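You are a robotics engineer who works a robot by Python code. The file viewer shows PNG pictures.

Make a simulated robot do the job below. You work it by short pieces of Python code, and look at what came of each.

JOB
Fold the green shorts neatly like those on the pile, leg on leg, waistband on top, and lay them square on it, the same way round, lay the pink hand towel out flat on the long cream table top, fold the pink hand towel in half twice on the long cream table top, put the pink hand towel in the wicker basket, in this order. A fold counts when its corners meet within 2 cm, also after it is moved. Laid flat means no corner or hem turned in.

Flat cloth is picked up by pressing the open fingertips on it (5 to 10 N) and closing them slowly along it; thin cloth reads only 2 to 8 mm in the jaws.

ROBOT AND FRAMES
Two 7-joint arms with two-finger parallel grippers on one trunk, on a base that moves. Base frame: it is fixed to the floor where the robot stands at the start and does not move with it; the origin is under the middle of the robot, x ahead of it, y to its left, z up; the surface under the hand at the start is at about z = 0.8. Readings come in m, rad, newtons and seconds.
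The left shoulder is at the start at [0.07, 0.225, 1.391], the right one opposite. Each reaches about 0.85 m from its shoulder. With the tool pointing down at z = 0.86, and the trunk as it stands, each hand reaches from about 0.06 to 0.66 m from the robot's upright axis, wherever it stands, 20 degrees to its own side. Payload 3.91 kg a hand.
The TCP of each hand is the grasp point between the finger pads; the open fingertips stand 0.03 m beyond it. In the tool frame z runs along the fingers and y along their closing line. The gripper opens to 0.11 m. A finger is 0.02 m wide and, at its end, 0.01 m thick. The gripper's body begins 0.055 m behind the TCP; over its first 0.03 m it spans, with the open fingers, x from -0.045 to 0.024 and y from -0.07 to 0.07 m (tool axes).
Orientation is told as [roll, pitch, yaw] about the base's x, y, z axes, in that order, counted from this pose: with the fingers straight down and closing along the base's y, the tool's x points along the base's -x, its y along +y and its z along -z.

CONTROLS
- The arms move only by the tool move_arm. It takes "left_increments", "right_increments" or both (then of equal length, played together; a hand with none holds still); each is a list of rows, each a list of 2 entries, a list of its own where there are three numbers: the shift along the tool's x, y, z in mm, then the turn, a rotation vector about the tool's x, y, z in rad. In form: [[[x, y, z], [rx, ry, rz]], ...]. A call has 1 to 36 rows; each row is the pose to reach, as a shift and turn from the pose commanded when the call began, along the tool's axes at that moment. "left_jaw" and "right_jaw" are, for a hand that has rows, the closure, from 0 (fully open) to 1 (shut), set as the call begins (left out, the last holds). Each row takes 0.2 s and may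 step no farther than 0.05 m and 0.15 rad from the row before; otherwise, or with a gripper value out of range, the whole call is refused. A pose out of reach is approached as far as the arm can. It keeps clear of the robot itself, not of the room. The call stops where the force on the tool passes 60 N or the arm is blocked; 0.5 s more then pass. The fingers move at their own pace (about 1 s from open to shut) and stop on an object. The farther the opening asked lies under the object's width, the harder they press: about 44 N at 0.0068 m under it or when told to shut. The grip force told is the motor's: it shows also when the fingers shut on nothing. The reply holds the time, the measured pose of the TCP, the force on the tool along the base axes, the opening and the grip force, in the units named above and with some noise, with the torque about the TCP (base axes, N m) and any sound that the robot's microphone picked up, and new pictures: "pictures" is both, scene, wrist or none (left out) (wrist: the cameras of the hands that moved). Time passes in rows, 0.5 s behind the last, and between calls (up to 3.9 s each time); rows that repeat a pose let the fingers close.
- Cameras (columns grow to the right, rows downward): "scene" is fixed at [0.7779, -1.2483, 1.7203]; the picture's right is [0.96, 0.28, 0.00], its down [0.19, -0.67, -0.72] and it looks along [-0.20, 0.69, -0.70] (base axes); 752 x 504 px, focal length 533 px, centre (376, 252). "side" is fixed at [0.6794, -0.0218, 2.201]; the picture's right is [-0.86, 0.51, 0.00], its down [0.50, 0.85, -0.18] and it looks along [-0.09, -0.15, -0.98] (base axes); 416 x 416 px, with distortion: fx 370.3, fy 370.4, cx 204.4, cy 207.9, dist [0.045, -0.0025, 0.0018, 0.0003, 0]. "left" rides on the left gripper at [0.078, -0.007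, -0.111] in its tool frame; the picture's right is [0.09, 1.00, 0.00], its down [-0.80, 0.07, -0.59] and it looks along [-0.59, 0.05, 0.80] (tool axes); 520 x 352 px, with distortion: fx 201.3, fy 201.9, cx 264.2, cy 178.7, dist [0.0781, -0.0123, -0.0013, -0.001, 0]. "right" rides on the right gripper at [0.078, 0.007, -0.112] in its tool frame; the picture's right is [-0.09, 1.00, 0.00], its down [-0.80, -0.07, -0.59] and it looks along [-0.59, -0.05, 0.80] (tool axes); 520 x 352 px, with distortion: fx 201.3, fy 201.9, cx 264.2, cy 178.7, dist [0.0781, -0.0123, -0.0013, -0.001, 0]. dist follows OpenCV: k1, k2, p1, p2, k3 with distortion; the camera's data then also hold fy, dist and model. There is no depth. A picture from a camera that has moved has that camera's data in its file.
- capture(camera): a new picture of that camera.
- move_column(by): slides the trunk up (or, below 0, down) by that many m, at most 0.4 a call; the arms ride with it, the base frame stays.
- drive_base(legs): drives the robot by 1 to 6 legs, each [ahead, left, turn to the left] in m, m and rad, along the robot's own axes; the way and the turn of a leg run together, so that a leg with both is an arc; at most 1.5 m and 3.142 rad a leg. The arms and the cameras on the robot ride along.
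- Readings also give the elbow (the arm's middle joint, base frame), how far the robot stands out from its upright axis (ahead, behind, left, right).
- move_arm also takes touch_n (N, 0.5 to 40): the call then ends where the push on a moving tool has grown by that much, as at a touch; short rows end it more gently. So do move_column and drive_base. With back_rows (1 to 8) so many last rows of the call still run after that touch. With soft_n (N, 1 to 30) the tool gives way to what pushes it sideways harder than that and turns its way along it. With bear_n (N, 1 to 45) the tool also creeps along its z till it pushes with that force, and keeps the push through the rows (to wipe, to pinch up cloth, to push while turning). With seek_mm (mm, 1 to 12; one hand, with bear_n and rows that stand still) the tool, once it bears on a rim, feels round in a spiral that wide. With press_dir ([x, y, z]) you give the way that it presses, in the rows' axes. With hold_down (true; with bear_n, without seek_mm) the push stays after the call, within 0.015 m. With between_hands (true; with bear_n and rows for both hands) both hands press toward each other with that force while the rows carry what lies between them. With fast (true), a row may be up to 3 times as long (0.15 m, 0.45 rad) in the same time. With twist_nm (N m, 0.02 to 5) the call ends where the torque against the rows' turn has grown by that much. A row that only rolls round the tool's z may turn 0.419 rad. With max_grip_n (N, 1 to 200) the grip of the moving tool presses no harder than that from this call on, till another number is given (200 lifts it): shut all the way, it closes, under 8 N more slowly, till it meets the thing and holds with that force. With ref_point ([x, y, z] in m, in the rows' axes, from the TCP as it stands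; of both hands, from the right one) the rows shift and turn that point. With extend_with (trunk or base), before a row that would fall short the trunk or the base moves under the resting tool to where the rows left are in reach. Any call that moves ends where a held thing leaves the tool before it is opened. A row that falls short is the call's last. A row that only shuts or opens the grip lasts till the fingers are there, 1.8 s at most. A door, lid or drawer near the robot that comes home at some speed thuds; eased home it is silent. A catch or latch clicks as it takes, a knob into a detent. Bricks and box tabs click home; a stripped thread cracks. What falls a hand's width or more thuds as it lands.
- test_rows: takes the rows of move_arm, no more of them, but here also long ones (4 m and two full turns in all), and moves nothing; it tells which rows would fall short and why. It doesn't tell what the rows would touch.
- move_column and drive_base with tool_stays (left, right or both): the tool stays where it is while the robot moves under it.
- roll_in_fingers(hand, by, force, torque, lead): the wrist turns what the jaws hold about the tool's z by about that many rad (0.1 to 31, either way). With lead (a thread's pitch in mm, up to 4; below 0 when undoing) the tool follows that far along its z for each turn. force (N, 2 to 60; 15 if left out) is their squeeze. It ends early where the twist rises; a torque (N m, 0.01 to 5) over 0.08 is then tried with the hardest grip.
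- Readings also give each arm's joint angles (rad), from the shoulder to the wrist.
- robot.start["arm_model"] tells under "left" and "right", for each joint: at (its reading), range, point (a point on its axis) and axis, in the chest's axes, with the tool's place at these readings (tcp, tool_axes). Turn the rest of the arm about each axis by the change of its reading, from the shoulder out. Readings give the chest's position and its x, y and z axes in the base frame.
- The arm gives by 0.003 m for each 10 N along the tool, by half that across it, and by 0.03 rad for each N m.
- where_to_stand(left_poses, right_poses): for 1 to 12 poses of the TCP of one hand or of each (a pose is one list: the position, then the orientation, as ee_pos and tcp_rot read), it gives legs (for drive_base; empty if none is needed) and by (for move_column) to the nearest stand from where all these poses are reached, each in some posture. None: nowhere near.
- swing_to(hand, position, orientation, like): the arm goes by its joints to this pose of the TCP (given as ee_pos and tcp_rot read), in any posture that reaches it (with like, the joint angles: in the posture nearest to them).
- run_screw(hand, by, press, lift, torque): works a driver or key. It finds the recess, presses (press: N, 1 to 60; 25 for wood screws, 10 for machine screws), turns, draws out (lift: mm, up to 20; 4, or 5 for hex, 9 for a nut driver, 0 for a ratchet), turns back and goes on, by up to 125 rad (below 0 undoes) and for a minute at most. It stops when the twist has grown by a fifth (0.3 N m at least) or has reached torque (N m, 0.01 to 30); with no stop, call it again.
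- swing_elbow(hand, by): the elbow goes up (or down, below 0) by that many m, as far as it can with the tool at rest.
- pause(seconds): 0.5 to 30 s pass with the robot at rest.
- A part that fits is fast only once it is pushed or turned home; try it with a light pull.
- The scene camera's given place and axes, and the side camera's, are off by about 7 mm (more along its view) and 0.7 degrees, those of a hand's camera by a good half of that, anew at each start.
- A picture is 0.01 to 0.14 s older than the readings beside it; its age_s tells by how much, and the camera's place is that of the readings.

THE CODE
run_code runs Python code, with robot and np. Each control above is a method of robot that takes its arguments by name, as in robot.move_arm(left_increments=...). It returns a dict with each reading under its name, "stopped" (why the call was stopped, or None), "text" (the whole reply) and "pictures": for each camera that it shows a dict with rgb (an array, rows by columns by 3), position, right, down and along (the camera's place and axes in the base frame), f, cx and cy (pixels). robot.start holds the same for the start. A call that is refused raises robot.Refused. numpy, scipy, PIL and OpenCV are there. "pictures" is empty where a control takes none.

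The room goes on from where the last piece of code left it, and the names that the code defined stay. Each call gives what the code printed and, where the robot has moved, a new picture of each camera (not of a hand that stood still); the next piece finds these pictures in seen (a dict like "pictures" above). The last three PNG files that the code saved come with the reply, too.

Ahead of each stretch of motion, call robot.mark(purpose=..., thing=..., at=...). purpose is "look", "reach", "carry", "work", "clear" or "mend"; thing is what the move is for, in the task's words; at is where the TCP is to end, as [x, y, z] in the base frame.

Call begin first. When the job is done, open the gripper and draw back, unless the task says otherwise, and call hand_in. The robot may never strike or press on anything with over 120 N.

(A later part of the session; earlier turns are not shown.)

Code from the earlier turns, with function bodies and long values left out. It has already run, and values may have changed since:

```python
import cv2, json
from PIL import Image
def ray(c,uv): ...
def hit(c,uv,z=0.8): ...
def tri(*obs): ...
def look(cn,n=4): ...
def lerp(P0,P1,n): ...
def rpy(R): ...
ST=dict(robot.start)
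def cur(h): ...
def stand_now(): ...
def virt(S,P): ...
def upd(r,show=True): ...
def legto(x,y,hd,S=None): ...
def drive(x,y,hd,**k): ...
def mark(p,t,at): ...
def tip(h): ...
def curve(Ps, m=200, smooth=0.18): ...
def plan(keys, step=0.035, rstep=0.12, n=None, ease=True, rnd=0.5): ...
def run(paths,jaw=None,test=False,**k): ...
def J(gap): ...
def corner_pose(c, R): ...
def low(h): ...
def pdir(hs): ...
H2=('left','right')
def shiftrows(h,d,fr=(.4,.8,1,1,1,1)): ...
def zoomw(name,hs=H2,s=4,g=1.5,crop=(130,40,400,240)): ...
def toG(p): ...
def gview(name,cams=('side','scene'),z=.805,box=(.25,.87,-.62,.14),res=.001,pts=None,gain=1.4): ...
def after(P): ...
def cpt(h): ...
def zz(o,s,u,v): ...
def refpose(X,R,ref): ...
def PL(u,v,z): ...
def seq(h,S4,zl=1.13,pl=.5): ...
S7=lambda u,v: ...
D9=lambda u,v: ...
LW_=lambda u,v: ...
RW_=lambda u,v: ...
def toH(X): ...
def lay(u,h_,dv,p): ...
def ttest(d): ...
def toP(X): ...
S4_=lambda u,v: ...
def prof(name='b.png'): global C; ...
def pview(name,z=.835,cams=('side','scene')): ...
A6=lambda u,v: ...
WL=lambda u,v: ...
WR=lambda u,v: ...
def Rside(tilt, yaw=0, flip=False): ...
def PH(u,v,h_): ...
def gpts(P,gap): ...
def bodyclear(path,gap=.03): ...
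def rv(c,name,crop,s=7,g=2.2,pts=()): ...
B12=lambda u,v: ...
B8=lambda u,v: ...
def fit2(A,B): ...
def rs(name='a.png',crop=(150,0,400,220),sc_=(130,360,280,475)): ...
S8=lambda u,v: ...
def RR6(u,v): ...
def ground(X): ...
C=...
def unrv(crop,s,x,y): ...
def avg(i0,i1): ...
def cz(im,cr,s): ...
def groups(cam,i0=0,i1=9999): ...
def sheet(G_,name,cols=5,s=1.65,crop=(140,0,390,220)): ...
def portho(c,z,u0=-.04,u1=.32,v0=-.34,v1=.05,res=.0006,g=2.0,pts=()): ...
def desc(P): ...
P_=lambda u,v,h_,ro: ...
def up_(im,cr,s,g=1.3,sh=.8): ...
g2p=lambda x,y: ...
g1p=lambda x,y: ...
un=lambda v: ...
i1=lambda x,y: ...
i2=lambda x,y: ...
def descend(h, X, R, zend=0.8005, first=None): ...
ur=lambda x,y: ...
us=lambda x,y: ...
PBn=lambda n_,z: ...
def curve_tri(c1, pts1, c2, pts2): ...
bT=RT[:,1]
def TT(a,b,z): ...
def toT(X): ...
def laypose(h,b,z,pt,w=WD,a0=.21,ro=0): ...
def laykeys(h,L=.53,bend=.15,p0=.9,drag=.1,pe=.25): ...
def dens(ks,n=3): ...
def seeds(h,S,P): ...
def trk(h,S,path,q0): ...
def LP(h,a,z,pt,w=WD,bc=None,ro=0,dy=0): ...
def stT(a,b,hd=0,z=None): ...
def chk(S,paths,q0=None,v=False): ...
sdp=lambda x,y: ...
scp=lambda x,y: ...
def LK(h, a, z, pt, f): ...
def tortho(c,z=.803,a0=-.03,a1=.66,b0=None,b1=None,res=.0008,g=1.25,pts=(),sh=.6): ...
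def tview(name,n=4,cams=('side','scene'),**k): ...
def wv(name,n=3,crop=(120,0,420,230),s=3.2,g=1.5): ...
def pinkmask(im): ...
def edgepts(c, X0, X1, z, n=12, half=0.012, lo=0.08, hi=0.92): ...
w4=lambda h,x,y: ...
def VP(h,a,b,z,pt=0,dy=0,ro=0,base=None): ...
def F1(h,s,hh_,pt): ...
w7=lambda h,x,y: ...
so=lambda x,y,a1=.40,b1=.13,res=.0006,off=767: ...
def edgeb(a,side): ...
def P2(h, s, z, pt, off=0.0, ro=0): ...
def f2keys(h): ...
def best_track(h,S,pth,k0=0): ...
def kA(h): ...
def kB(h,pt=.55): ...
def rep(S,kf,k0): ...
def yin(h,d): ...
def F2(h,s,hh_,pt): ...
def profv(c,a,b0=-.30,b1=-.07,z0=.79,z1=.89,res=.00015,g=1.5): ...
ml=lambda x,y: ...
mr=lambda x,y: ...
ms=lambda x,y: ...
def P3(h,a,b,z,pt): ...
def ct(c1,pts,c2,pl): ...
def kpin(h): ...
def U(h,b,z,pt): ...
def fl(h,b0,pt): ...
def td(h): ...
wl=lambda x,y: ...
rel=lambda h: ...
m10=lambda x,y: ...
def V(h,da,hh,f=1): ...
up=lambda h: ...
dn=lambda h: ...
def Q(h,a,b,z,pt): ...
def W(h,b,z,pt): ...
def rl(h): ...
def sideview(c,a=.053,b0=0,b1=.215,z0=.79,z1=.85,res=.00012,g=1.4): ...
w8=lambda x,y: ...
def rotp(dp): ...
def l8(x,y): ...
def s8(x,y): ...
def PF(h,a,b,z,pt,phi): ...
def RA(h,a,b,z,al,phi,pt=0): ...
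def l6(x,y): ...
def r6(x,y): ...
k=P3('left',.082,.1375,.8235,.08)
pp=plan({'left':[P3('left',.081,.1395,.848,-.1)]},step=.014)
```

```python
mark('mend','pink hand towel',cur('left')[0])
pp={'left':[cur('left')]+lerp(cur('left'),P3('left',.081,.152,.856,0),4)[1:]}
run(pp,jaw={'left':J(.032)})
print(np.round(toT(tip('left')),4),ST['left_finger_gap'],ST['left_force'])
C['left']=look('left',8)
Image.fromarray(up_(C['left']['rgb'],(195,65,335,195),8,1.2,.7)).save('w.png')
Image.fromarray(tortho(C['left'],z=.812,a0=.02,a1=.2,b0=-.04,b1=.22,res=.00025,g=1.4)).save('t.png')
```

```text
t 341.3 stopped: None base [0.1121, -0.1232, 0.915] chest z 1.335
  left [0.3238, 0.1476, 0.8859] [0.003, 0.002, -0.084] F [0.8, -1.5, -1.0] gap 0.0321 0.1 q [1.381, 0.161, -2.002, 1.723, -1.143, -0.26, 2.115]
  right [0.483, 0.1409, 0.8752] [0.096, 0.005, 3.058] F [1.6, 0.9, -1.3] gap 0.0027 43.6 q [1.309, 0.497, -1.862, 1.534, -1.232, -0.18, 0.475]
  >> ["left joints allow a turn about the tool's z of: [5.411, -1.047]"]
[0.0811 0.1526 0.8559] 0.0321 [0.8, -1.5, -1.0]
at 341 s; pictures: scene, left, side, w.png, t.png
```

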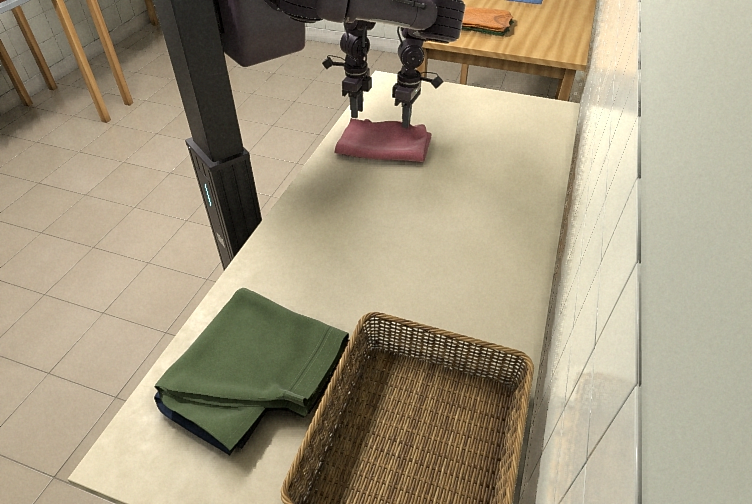

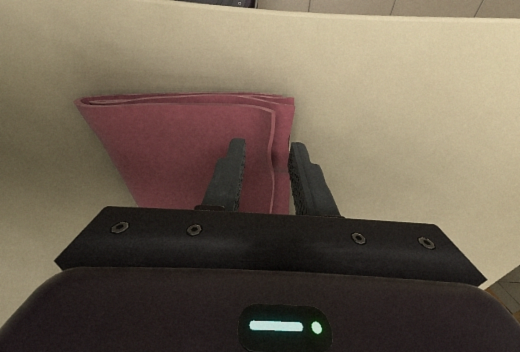

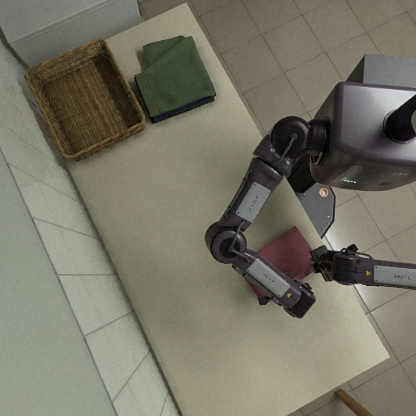

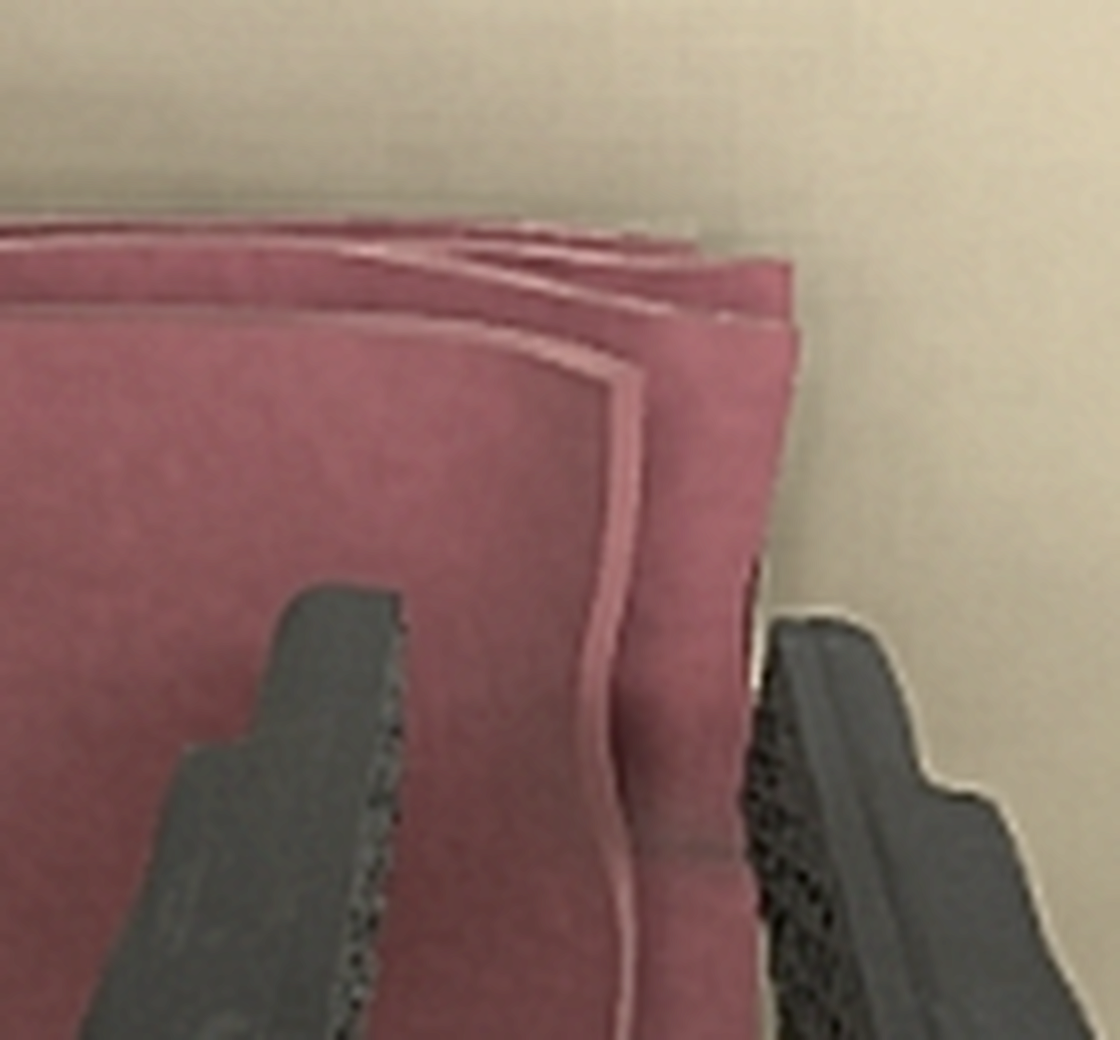

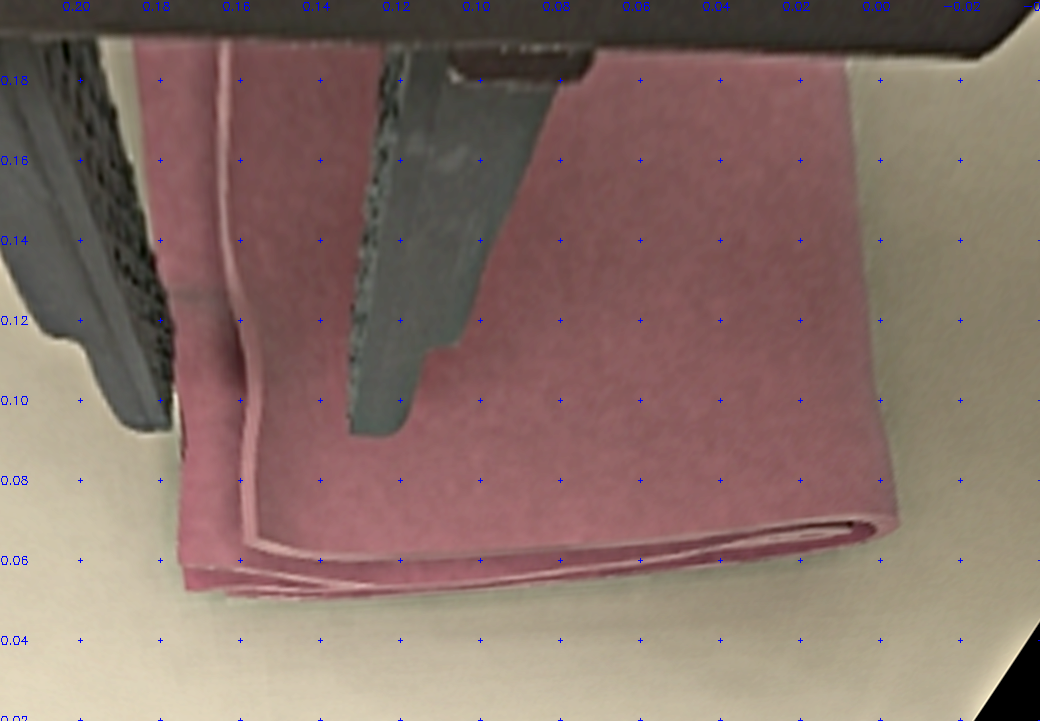

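```python
C['left']=look('left',24)
im=C['left']['rgb'].astype(np.float32)[85:215,225:305]
g=im.mean(2);g=np.clip((g-np.percentile(g,2))/(np.percentile(g[im[...,0]>im[...,1]+25],99.5)-np.percentile(g,2)),0,1)
G=cv2.resize((g*255).astype(np.uint8),None,fx=8,fy=8,interpolation=cv2.INTER_CUBIC)
C['scene']=look('scene',16)
S_=up_(C['scene']['rgb'],(335,108,395,140),16,1.2,.6)
Image.fromarray(G).save('g.png');Image.fromarray(S_).save('s.png')
```

```text
at 341 s; pictures: g.png, s.png
```

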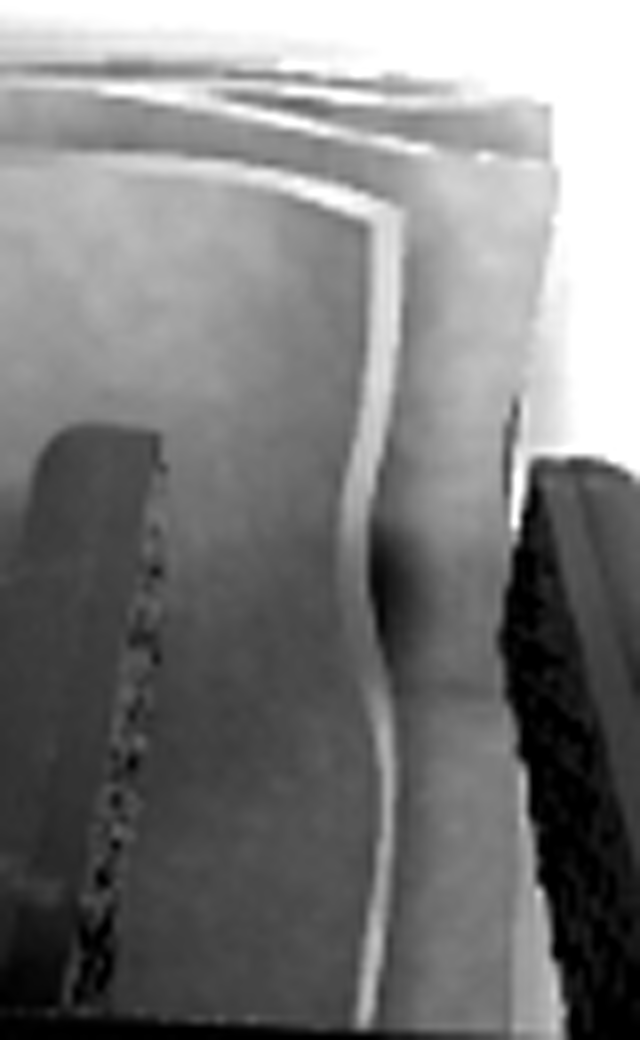

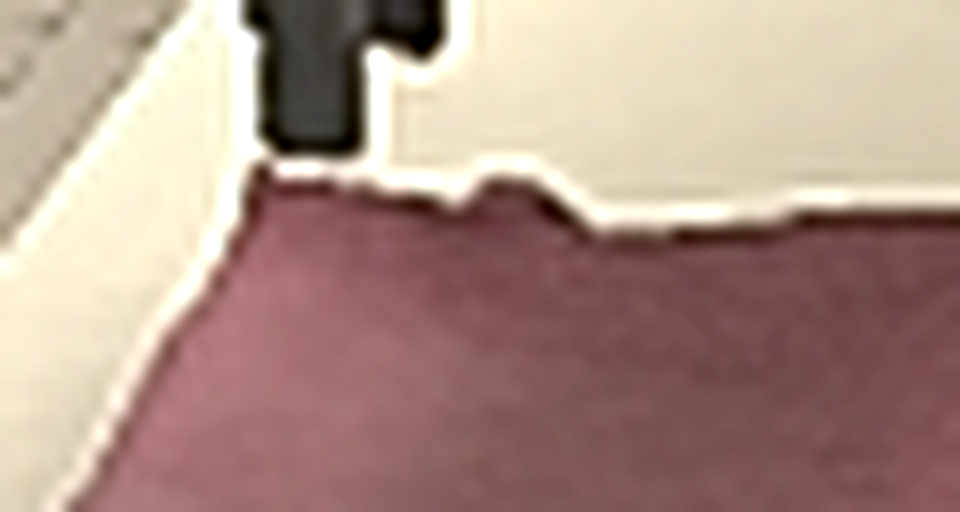

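```python
def s16(x,y): return np.array([335+(x+.5)/16-.5,108+(y+.5)/16-.5])
def g8(x,y): return np.array([225+(x+.5)/8-.5,85+(y+.5)/8-.5])
c=C['left'];print(toT(c['position']))
for nm,l,s in [('A',(556,165),(256,166)),('D',(400,207),(256,166)),('Dbump',(355,540),(495,178)),('Dbump2',(372,640),(530,180)),('Abump',(505,640),(530,180)),('Abump1',(510,520),(495,178))]:
    X,e=tri((c,g8(*l)),(C['scene'],s16(*s)));print(nm,np.round(toT(X),4),e)
for nm,xy,z in [('C',(455,88),.8045),('B',(550,102),.8095),('D',(395,207),.825),('D',(395,207),.832)]:
    print(nm,z,np.round(toT(hit(c,g8(*xy),z)),4))
```

```text
[0.0081 0.1458 0.9893]
A [0.0536 0.172  0.8246] [array([-1., -2.]), array([ 0.5, -0.2])]
D [0.0576 0.1574 0.8327] [array([0.1, 0.3]), array([-0.1,  0. ])]
Dbump [0.1001 0.1596 0.8331] [array([4.1, 7.2]), array([-2. ,  1.2])]
Dbump2 [0.1094 0.161  0.8349] [array([2.7, 4.6]), array([-1.3,  0.9])]
Abump [0.108  0.1746 0.8295] [array([0.5, 0.8]), array([-0.2,  0.1])]
Abump1 [0.0975 0.1758 0.8253] [array([2.1, 3.7]), array([-1. ,  0.7])]
C 0.8045 [0.0535 0.1642 0.8045]
B 0.8095 [0.0531 0.1739 0.8095]
D 0.825 [0.0598 0.1573 0.825 ]
D 0.832 [0.0576 0.1568 0.832 ]
at 341 s; pictures: none, as the robot has not moved
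```

```python
def SC(h,a,bo,zo,pt,gap):
    # pose from the outer (+b) finger's inner tip edge
    return P3(h,a,bo-gap/2*np.cos(pt),zo-gap/2*np.sin(pt),pt)
k1=SC('left',.071,.176,.842,-.6,.024);k2=SC('left',.070,.165,.8275,-.72,.024);k3=SC('left',.070,.146,.8245,-.72,.024)
pp=plan({'left':[k1,k2]},step=.02,rstep=.14)
t=ttest({'left':pp['left']+lerp(k2,k3,3)[1:]});print(len(pp['left']),t)
print(chk(stand_now(),{'left':pp['left'],'right':[cur('right')]*len(pp['left'])}))
if t.startswith('every'):
    mark('mend','pink hand towel',k2[0])
    cprev=C['left']
    run(pp,jaw={'left':J(.024)})
    print(np.round(toT(tip('left')),4),ST['left_finger_gap'],ST['left_force'])
    C['left']=look('left',10)
    Image.fromarray(up_(C['left']['rgb'],(195,85,335,205),9,1.2,.7)).save('w.png')
    Image.fromarray(up_(C['left']['rgb'],(100,65,335,215),5,1.2,.7)).save('w2.png')
```

```text
8 every row is in reach
({'left': 0.0, 'right': 0.0}, array([0.05 , 0.139]), {'left': 0.3, 'right': 0.25})
t 343.2 stopped: None base [0.1121, -0.1232, 0.915] chest z 1.336
  left [0.3145, 0.1714, 0.8586] [-0.723, 0.002, -0.084] F [3.5, 4.1, -2.7] gap 0.0241 0.0 q [1.227, 0.3, -1.963, 1.271, -1.018, 0.545, 1.552]
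  right [0.4827, 0.1411, 0.8753] [0.096, 0.005, 3.058] F [1.6, 1.4, -0.9] gap 0.0027 43.9 q [1.307, 0.497, -1.864, 1.534, -1.23, -0.182, 0.475]
  >> ["left joints allow a turn about the tool's z of: [5.061, -1.745]"]
[0.0699 0.1559 0.8361] 0.0241 [3.5, 4.1, -2.7]
at 343 s; pictures: scene, left, side, w.png, w2.png
```

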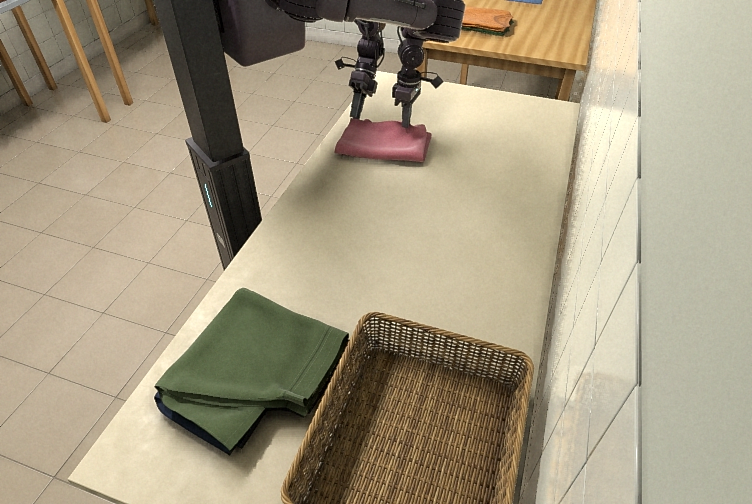

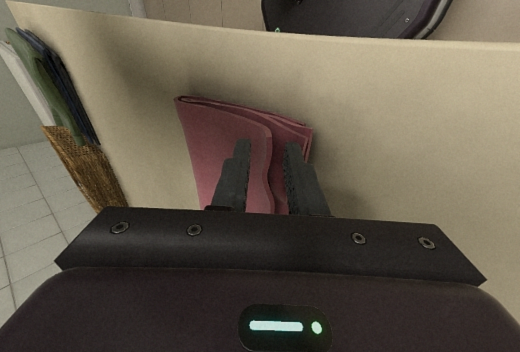

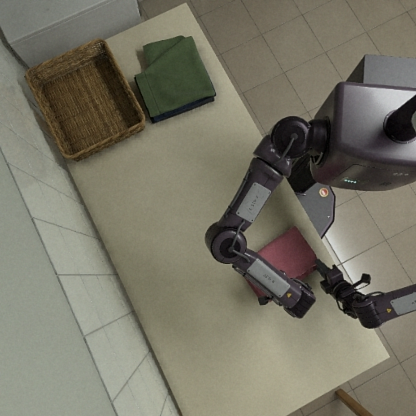

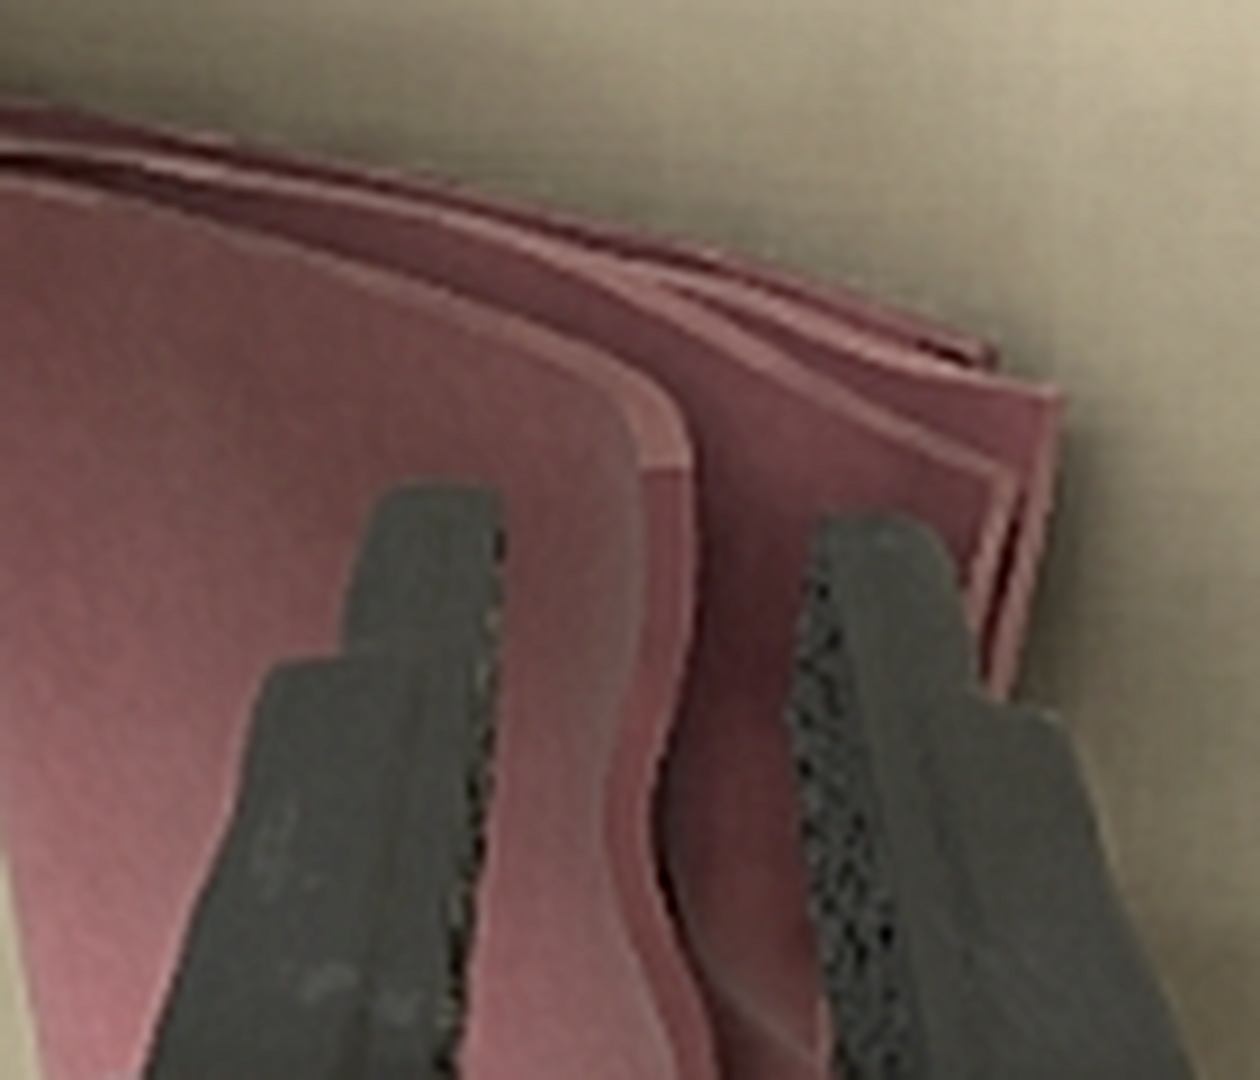

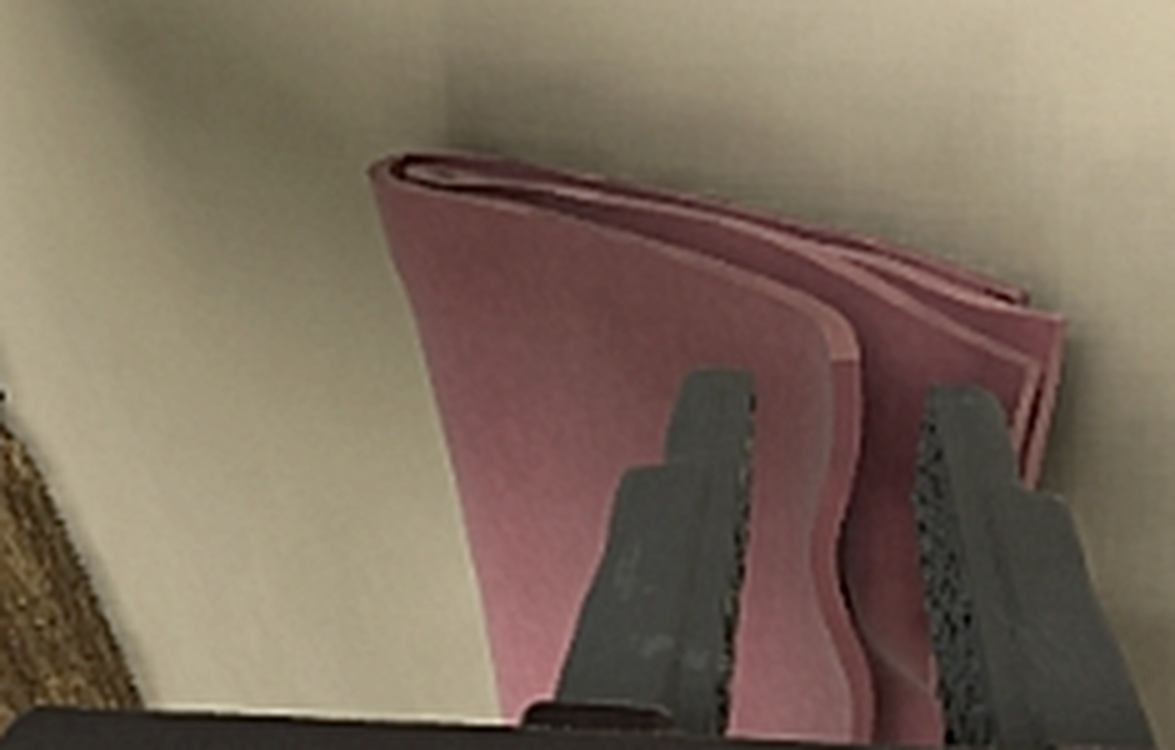

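```python
def w9(x,y): return np.array([195+(x+.5)/9-.5,85+(y+.5)/9-.5])
for nm,p0,p1 in [('C',(455,88),(992,350)),('B',(550,102),(1058,388)),('A',(556,165),(1018,472)),('Dtop',(372,222),(638,470)),('Dlow',(404,208),(692,466))]:
    X,e=tri((cprev,g8(*p0)),(C['left'],w9(*p1)));print(nm,np.round(toT(X),4),e)
def w5(x,y): return np.array([100+(x+.5)/5-.5,65+(y+.5)/5-.5])
X,e=tri((cprev,np.array([75.5,101.5])),(C['left'],w5(369,176)));print('apex',np.round(toT(X),4),e)
```

```text
C [0.0537 0.1643 0.8021] [array([-0.1, -0.4]), array([-0.1,  0.5])]
B [0.053  0.174  0.8077] [array([-0.1, -0.7]), array([-0.1,  0.8])]
A [0.0581 0.1748 0.8132] [array([-0.1, -0.3]), array([-0.1,  0.3])]
Dtop [0.0575 0.1544 0.8372] [array([-0.,  0.]), array([-0., -0.])]
Dlow [0.0569 0.1575 0.8343] [array([-0.,  0.]), array([-0., -0.])]
apex [0.0656 0.0082 0.8251] [array([1.2, 2.1]), array([-0.2, -1.5])]
at 343 s; pictures: none, as the robot has not moved
```

```python
k3=SC('left',.070,.148,.8235,-.72,.024);k4=SC('left',.070,.148,.8235,-.72,.003)
mark('mend','pink hand towel',k4[0])
run({'left':lerp(cur('left'),k3,4)[1:]})
run({'left':lerp(cur('left'),k4,3)[1:]+[k4]*2},jaw={'left':1})
print(np.round(toT(tip('left')),4),ST['left_finger_gap'],ST['left_force'])
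pp=plan({'left':[P3('left',.070,.143,.850,-.72)]},step=.014)
run(pp)
print(np.round(toT(tip('left')),4),ST['left_finger_gap'],ST['left_force'])
C['left']=look('left',10)
Image.fromarray(up_(C['left']['rgb'],(150,65,355,215),6,1.2,.7)).save('w2.png')
C['scene']=look('scene',6)
Image.fromarray(up_(C['scene']['rgb'],(320,80,450,175),8,1.3,.6)).save('s.png')
```

```text
t 344.2 stopped: None base [0.1121, -0.1232, 0.915] chest z 1.336
  left [0.3136, 0.1544, 0.8532] [-0.721, 0.002, -0.082] F [4.0, 4.6, -1.9] gap 0.0241 0.2 q [1.203, 0.298, -1.951, 1.3, -1.004, 0.501, 1.58]
  right [0.4828, 0.1411, 0.8752] [0.096, 0.005, 3.058] F [1.6, 1.5, -1.0] gap 0.0027 44.0 q [1.307, 0.497, -1.864, 1.532, -1.23, -0.182, 0.473]
  >> ["left joints allow a turn about the tool's z of: [5.061, -1.571]"]
t 345.1 stopped: None base [0.1121, -0.1232, 0.915] chest z 1.336
  left [0.3135, 0.1624, 0.8472] [-0.717, -0.005, -0.082] F [3.2, 1.9, -1.5] gap 0.0025 44.3 q [1.197, 0.293, -1.962, 1.267, -0.997, 0.515, 1.552]
  right [0.4827, 0.141, 0.8753] [0.096, 0.005, 3.058] F [1.7, 1.4, -0.9] gap 0.0027 44.1 q [1.307, 0.497, -1.864, 1.534, -1.23, -0.182, 0.473]
  >> ["left joints allow a turn about the tool's z of: [5.061, -1.745]"]
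[0.0696 0.1469 0.8246] 0.0025 [3.2, 1.9, -1.5]
t 346.2 stopped: None base [0.1121, -0.1232, 0.915] chest z 1.336
  left [0.3146, 0.1592, 0.8729] [-0.717, 0.002, -0.082] F [2.9, 2.3, -3.4] gap 0.0025 44.5 q [1.232, 0.328, -1.923, 1.351, -1.035, 0.499, 1.595]
  right [0.4829, 0.141, 0.8752] [0.096, 0.005, 3.058] F [1.7, 1.5, -0.9] gap 0.0027 44.1 q [1.307, 0.497, -1.864, 1.532, -1.23, -0.182, 0.473]
  >> ["left joints allow a turn about the tool's z of: [5.061, -1.571]"]
[0.0708 0.1438 0.8503] 0.0025 [2.9, 2.3, -3.4]
at 346 s; pictures: scene, left, side, w2.png, s.png
```

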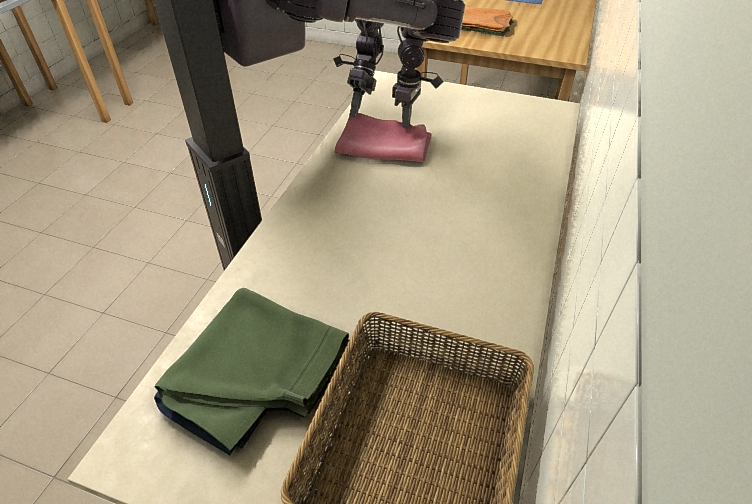

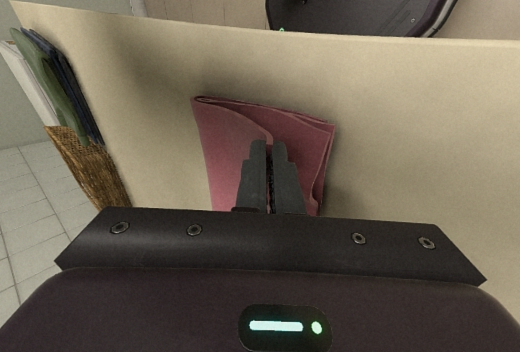

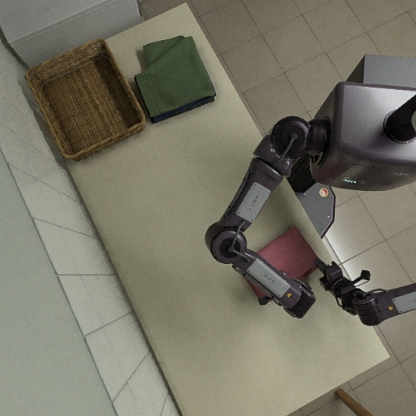

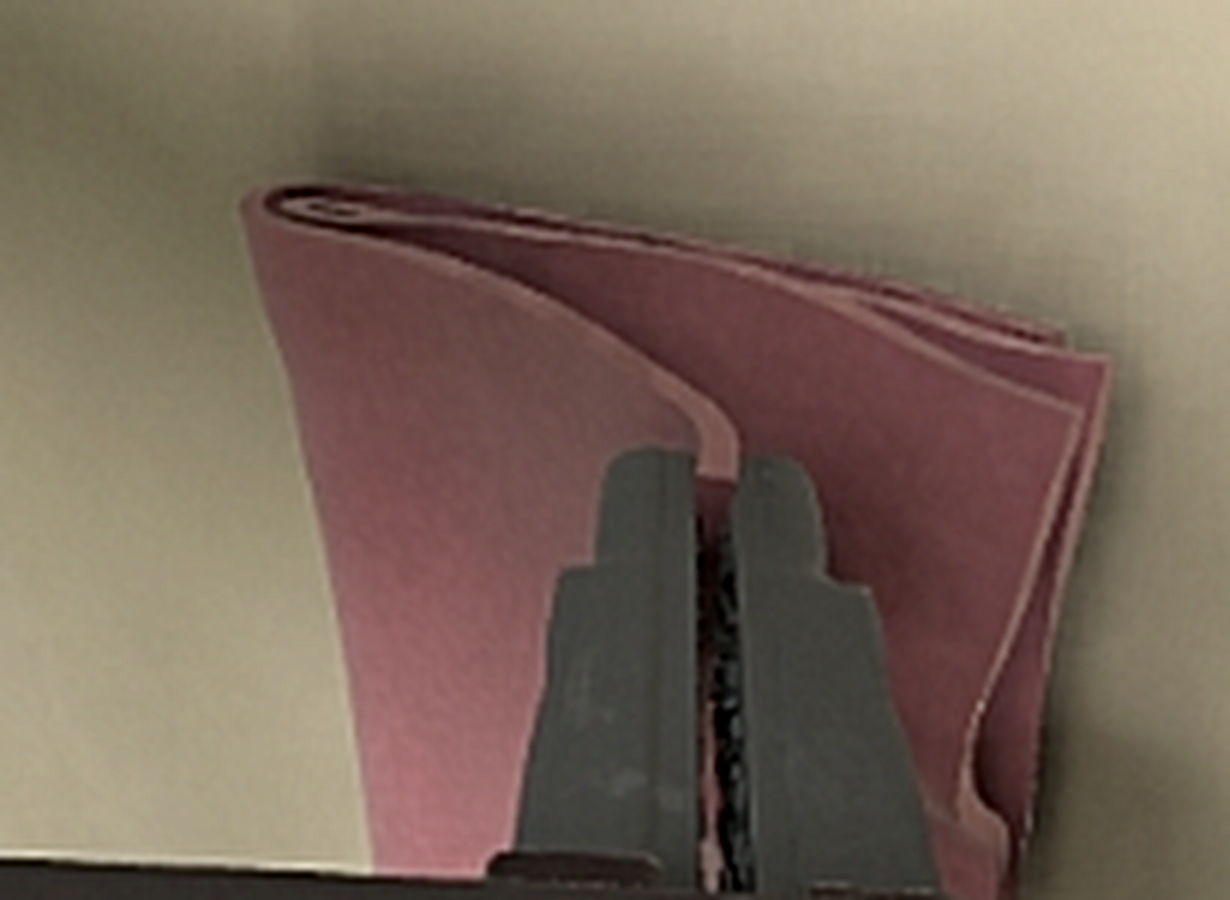

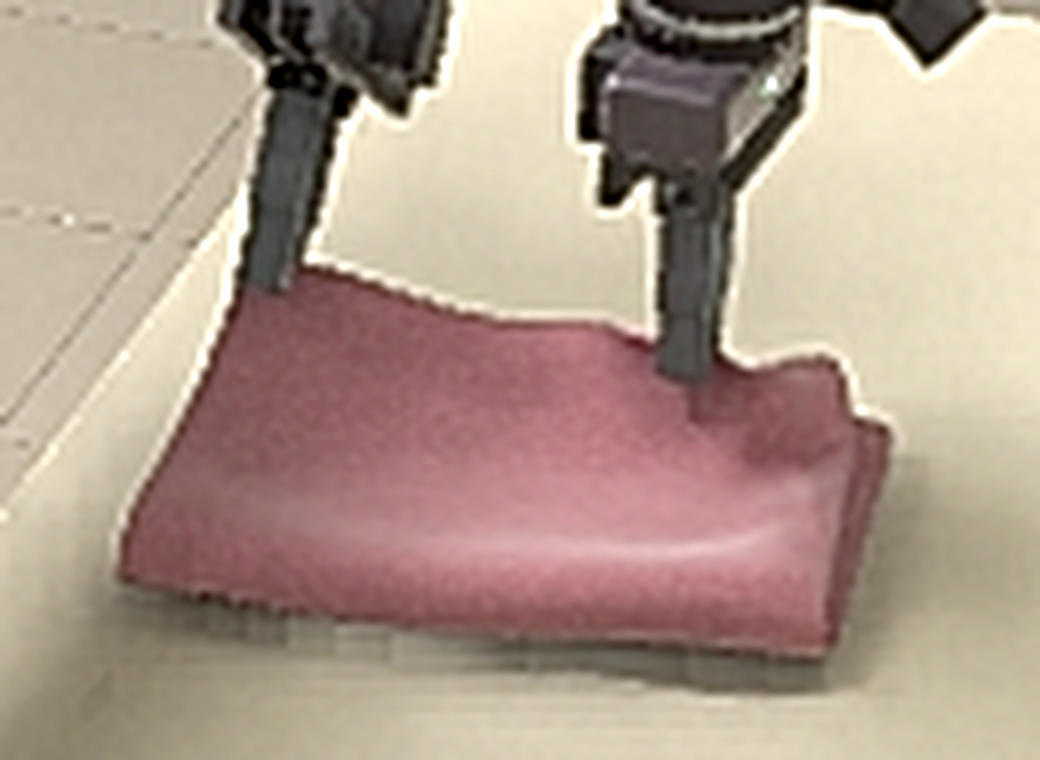

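```python
c=C['left'];p,R=cur('left');d=R.T@ray(c,np.array([150+715.5/6-.5,65+478.5/6-.5]));o=R.T@(c['position']-tip('left'))
for xx in(.010,.0125,.015): print(xx,np.round(o+d*(xx-o[0])/d[0],4))
pp=plan({'left':[P3('left',.0675,.155,.850,-.72)],'right':[P3('right',.240,.163,.848,-.3)]},step=.008,rstep=.08)
t=ttest(pp);print(len(pp['left']),t)
mark('mend','pink hand towel',pp['left'][-1][0])
cprev=c
run(pp)
for h in H2: print(h,np.round(toT(tip(h)),4),ST[h+'_finger_gap'],ST[h+'_force'])
for cn in ['left','right','scene']: C[cn]=look(cn,6)
Image.fromarray(np.hstack([up_(C['left']['rgb'],(150,65,355,215),5,1.2,.7),up_(C['right']['rgb'],(160,10,360,210),3.75,1.2,.7)])).save('w2.png')
Image.fromarray(up_(C['scene']['rgb'],(320,80,450,175),8,1.3,.6)).save('s.png')
Image.fromarray(np.hstack([tortho(cc,z=.808,a0=.02,a1=.16,b0=-.03,b1=.2,res=.00025,g=1.4) for cc in(cprev,C['left'])])).save('t.png')
```

```text
0.01 [ 0.01    0.0003 -0.006 ]
0.0125 [ 0.0125 -0.     -0.0111]
0.015 [ 0.015  -0.0004 -0.0161]
5 every row is in reach
t 347.8 stopped: None base [0.1121, -0.1232, 0.915] chest z 1.336
  left [0.3117, 0.1703, 0.8717] [-0.728, 0.0, -0.082] F [3.5, 2.5, -3.5] gap 0.0025 43.8 q [1.253, 0.33, -1.958, 1.33, -1.018, 0.543, 1.58]
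  right [0.4833, 0.1584, 0.877] [0.302, -0.005, 3.058] F [1.2, -0.6, -0.9] gap 0.0027 44.6 q [1.372, 0.255, -1.984, 1.229, -1.34, 0.096, 0.429]
  >> ["left joints allow a turn about the tool's z of: [5.061, -1.571]", "right joints allow a turn about the tool's z of: [2.618, -3.665]"]
left [0.0673 0.1545 0.8493] 0.0025 [3.5, 2.5, -3.5]
right [0.2394 0.1634 0.8484] 0.0027 [1.2, -0.6, -0.9]
at 348 s; pictures: scene, right, left, side, w2.png, s.png, t.png
```

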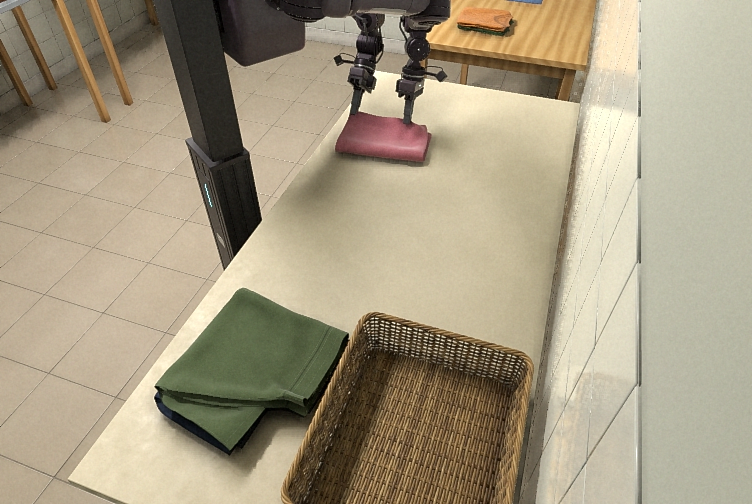

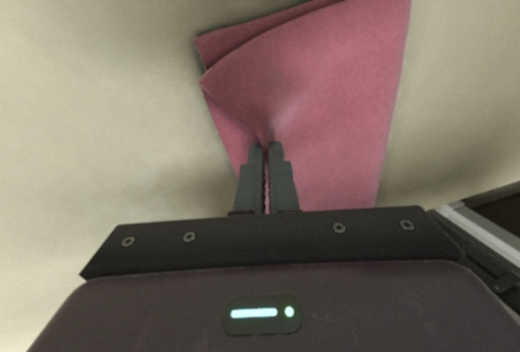

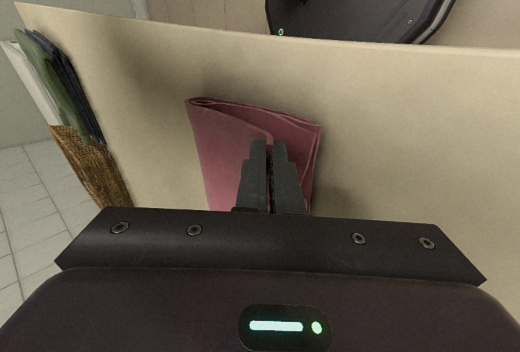

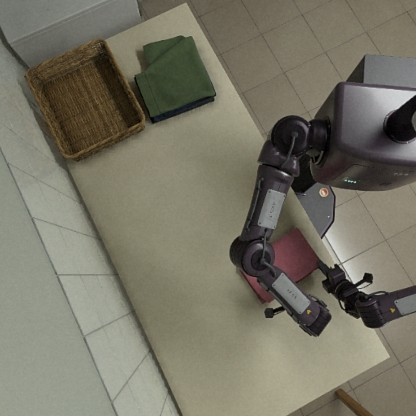

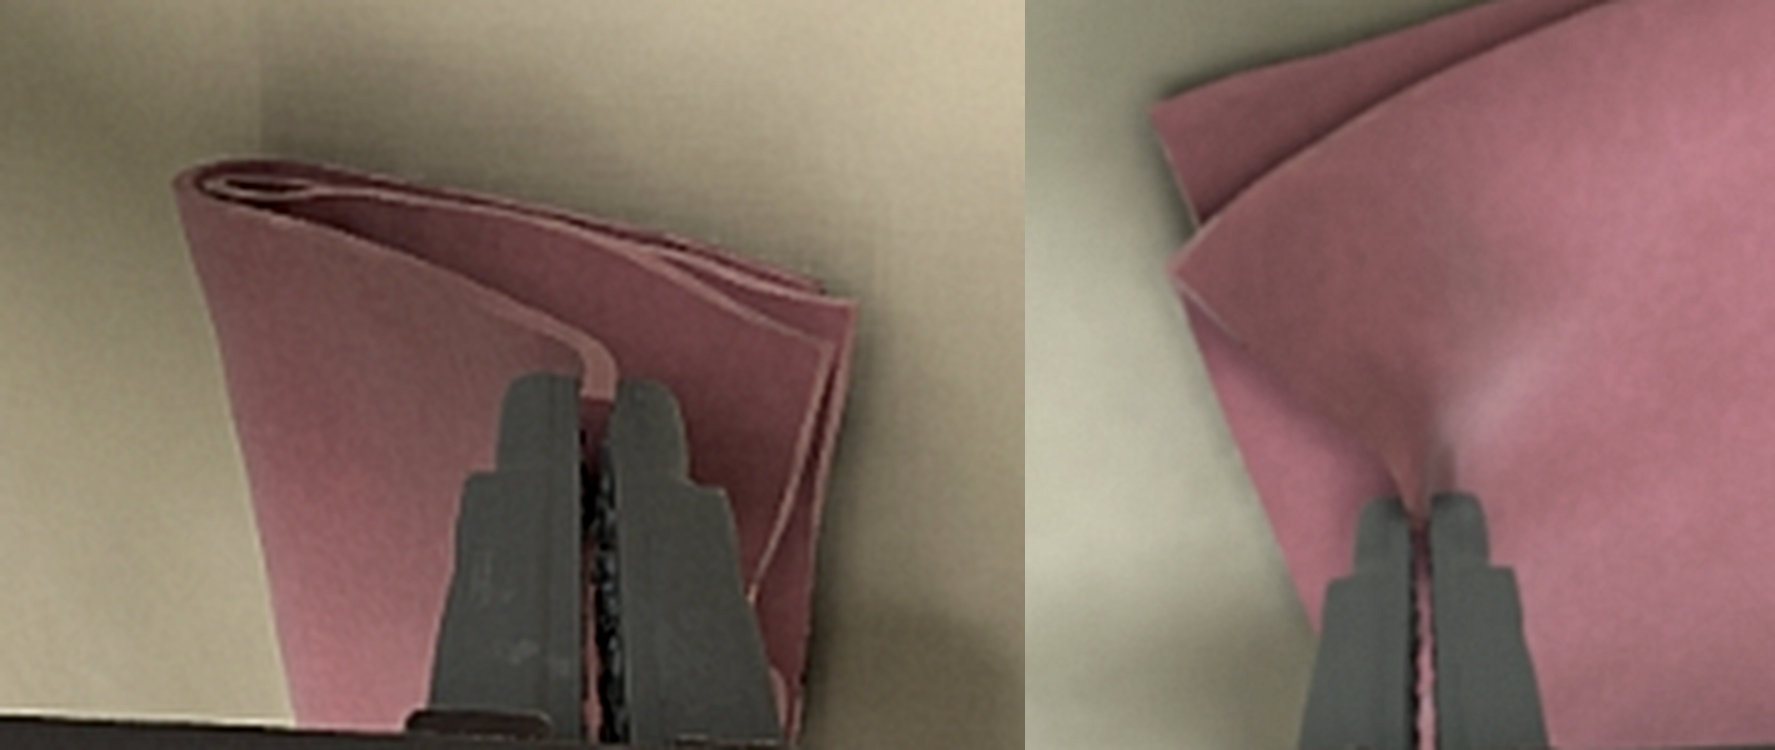

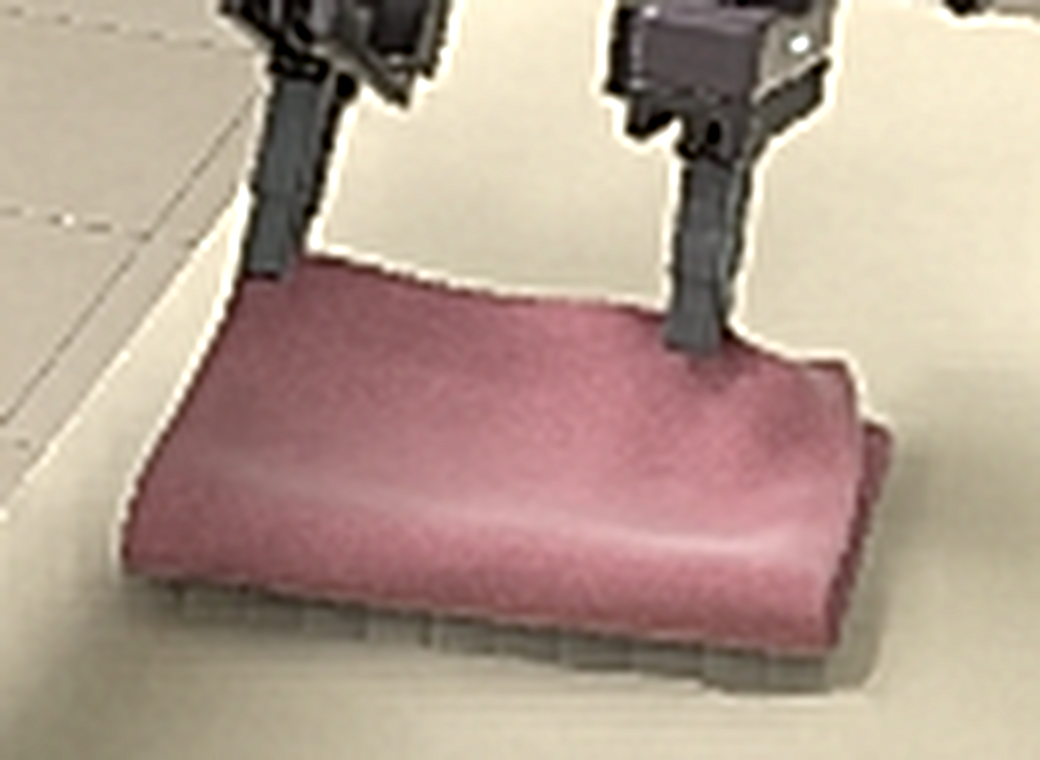

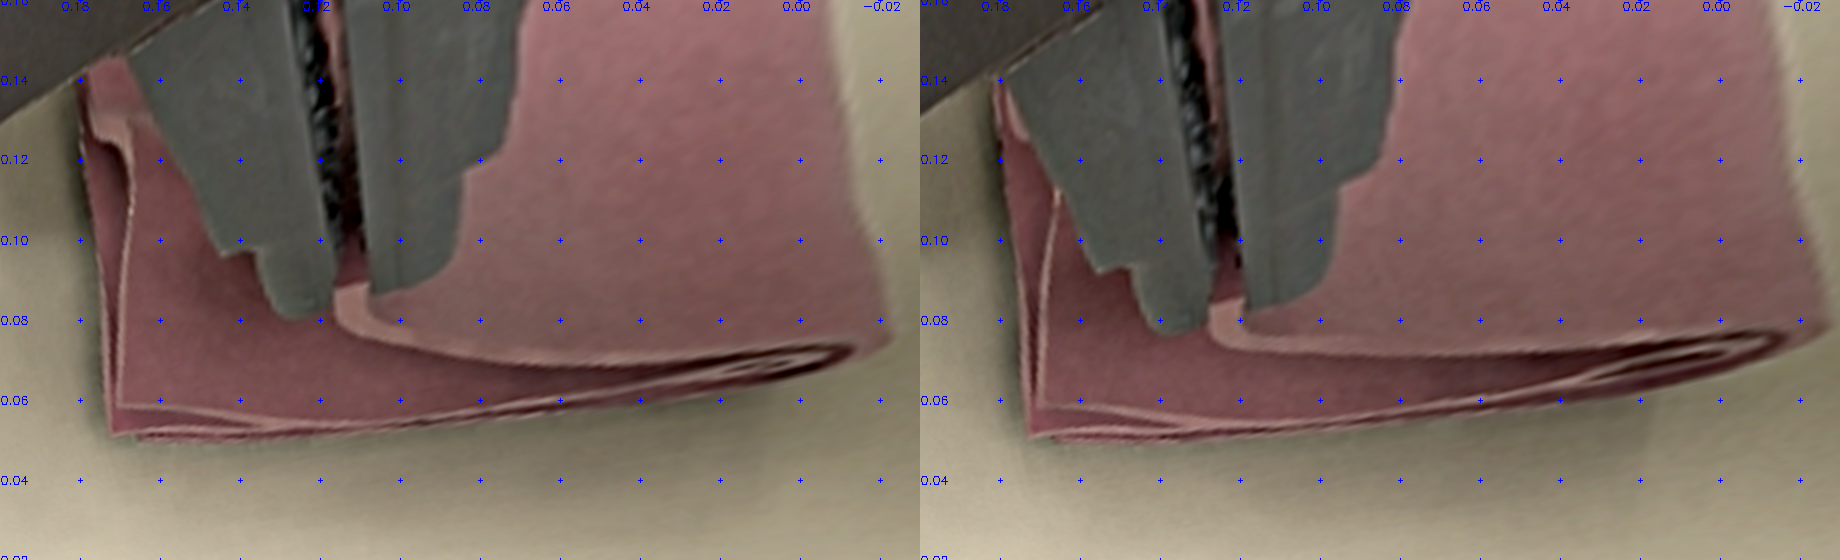

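```python
pp=plan({'left':[P3('left',.0665,.158,.8235,-.74)],'right':[P3('right',.240,.167,.8225,-.36)]},step=.012,rstep=.08)
t=ttest(pp);print(len(pp['left']),t)
mark('mend','pink hand towel',pp['left'][-1][0])
run(pp)
for h in H2: print(h,np.round(toT(tip(h)),4),ST[h+'_finger_gap'],ST[h+'_force'])
for cn in ['left','right','scene']: C[cn]=look(cn,6)
Image.fromarray(np.hstack([up_(C['left']['rgb'],(150,65,355,215),5,1.2,.7),up_(C['right']['rgb'],(160,10,360,210),3.75,1.2,.7)])).save('w2.png')
Image.fromarray(up_(C['scene']['rgb'],(320,80,450,175),8,1.3,.6)).save('s.png')
Image.fromarray(tortho(C['left'],z=.808,a0=.02,a1=.16,b0=-.03,b1=.2,res=.00025,g=1.4)).save('t.png')
```

```text
5 every row is in reach
t 349.7 stopped: None base [0.1121, -0.1232, 0.915] chest z 1.3361
  left [0.311, 0.1743, 0.8459] [-0.737, -0.003, -0.082] F [3.6, 2.6, -1.7] gap 0.0025 44.4 q [1.211, 0.288, -1.99, 1.225, -0.993, 0.572, 1.525]
  right [0.4844, 0.1632, 0.8499] [0.356, 0.003, 3.063] F [1.4, 0.8, -1.3] gap 0.0027 44.5 q [1.342, 0.129, -2.094, 1.045, -1.309, 0.197, 0.382]
  >> ["left joints allow a turn about the tool's z of: [5.061, -1.745]", "right joints allow a turn about the tool's z of: [2.618, -3.665]"]
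left [0.0664 0.1582 0.8237] 0.0025 [3.6, 2.6, -1.7]
right [0.2405 0.1667 0.8218] 0.0027 [1.4, 0.8, -1.3]
at 350 s; pictures: scene, right, left, side, w2.png, s.png, t.png
```

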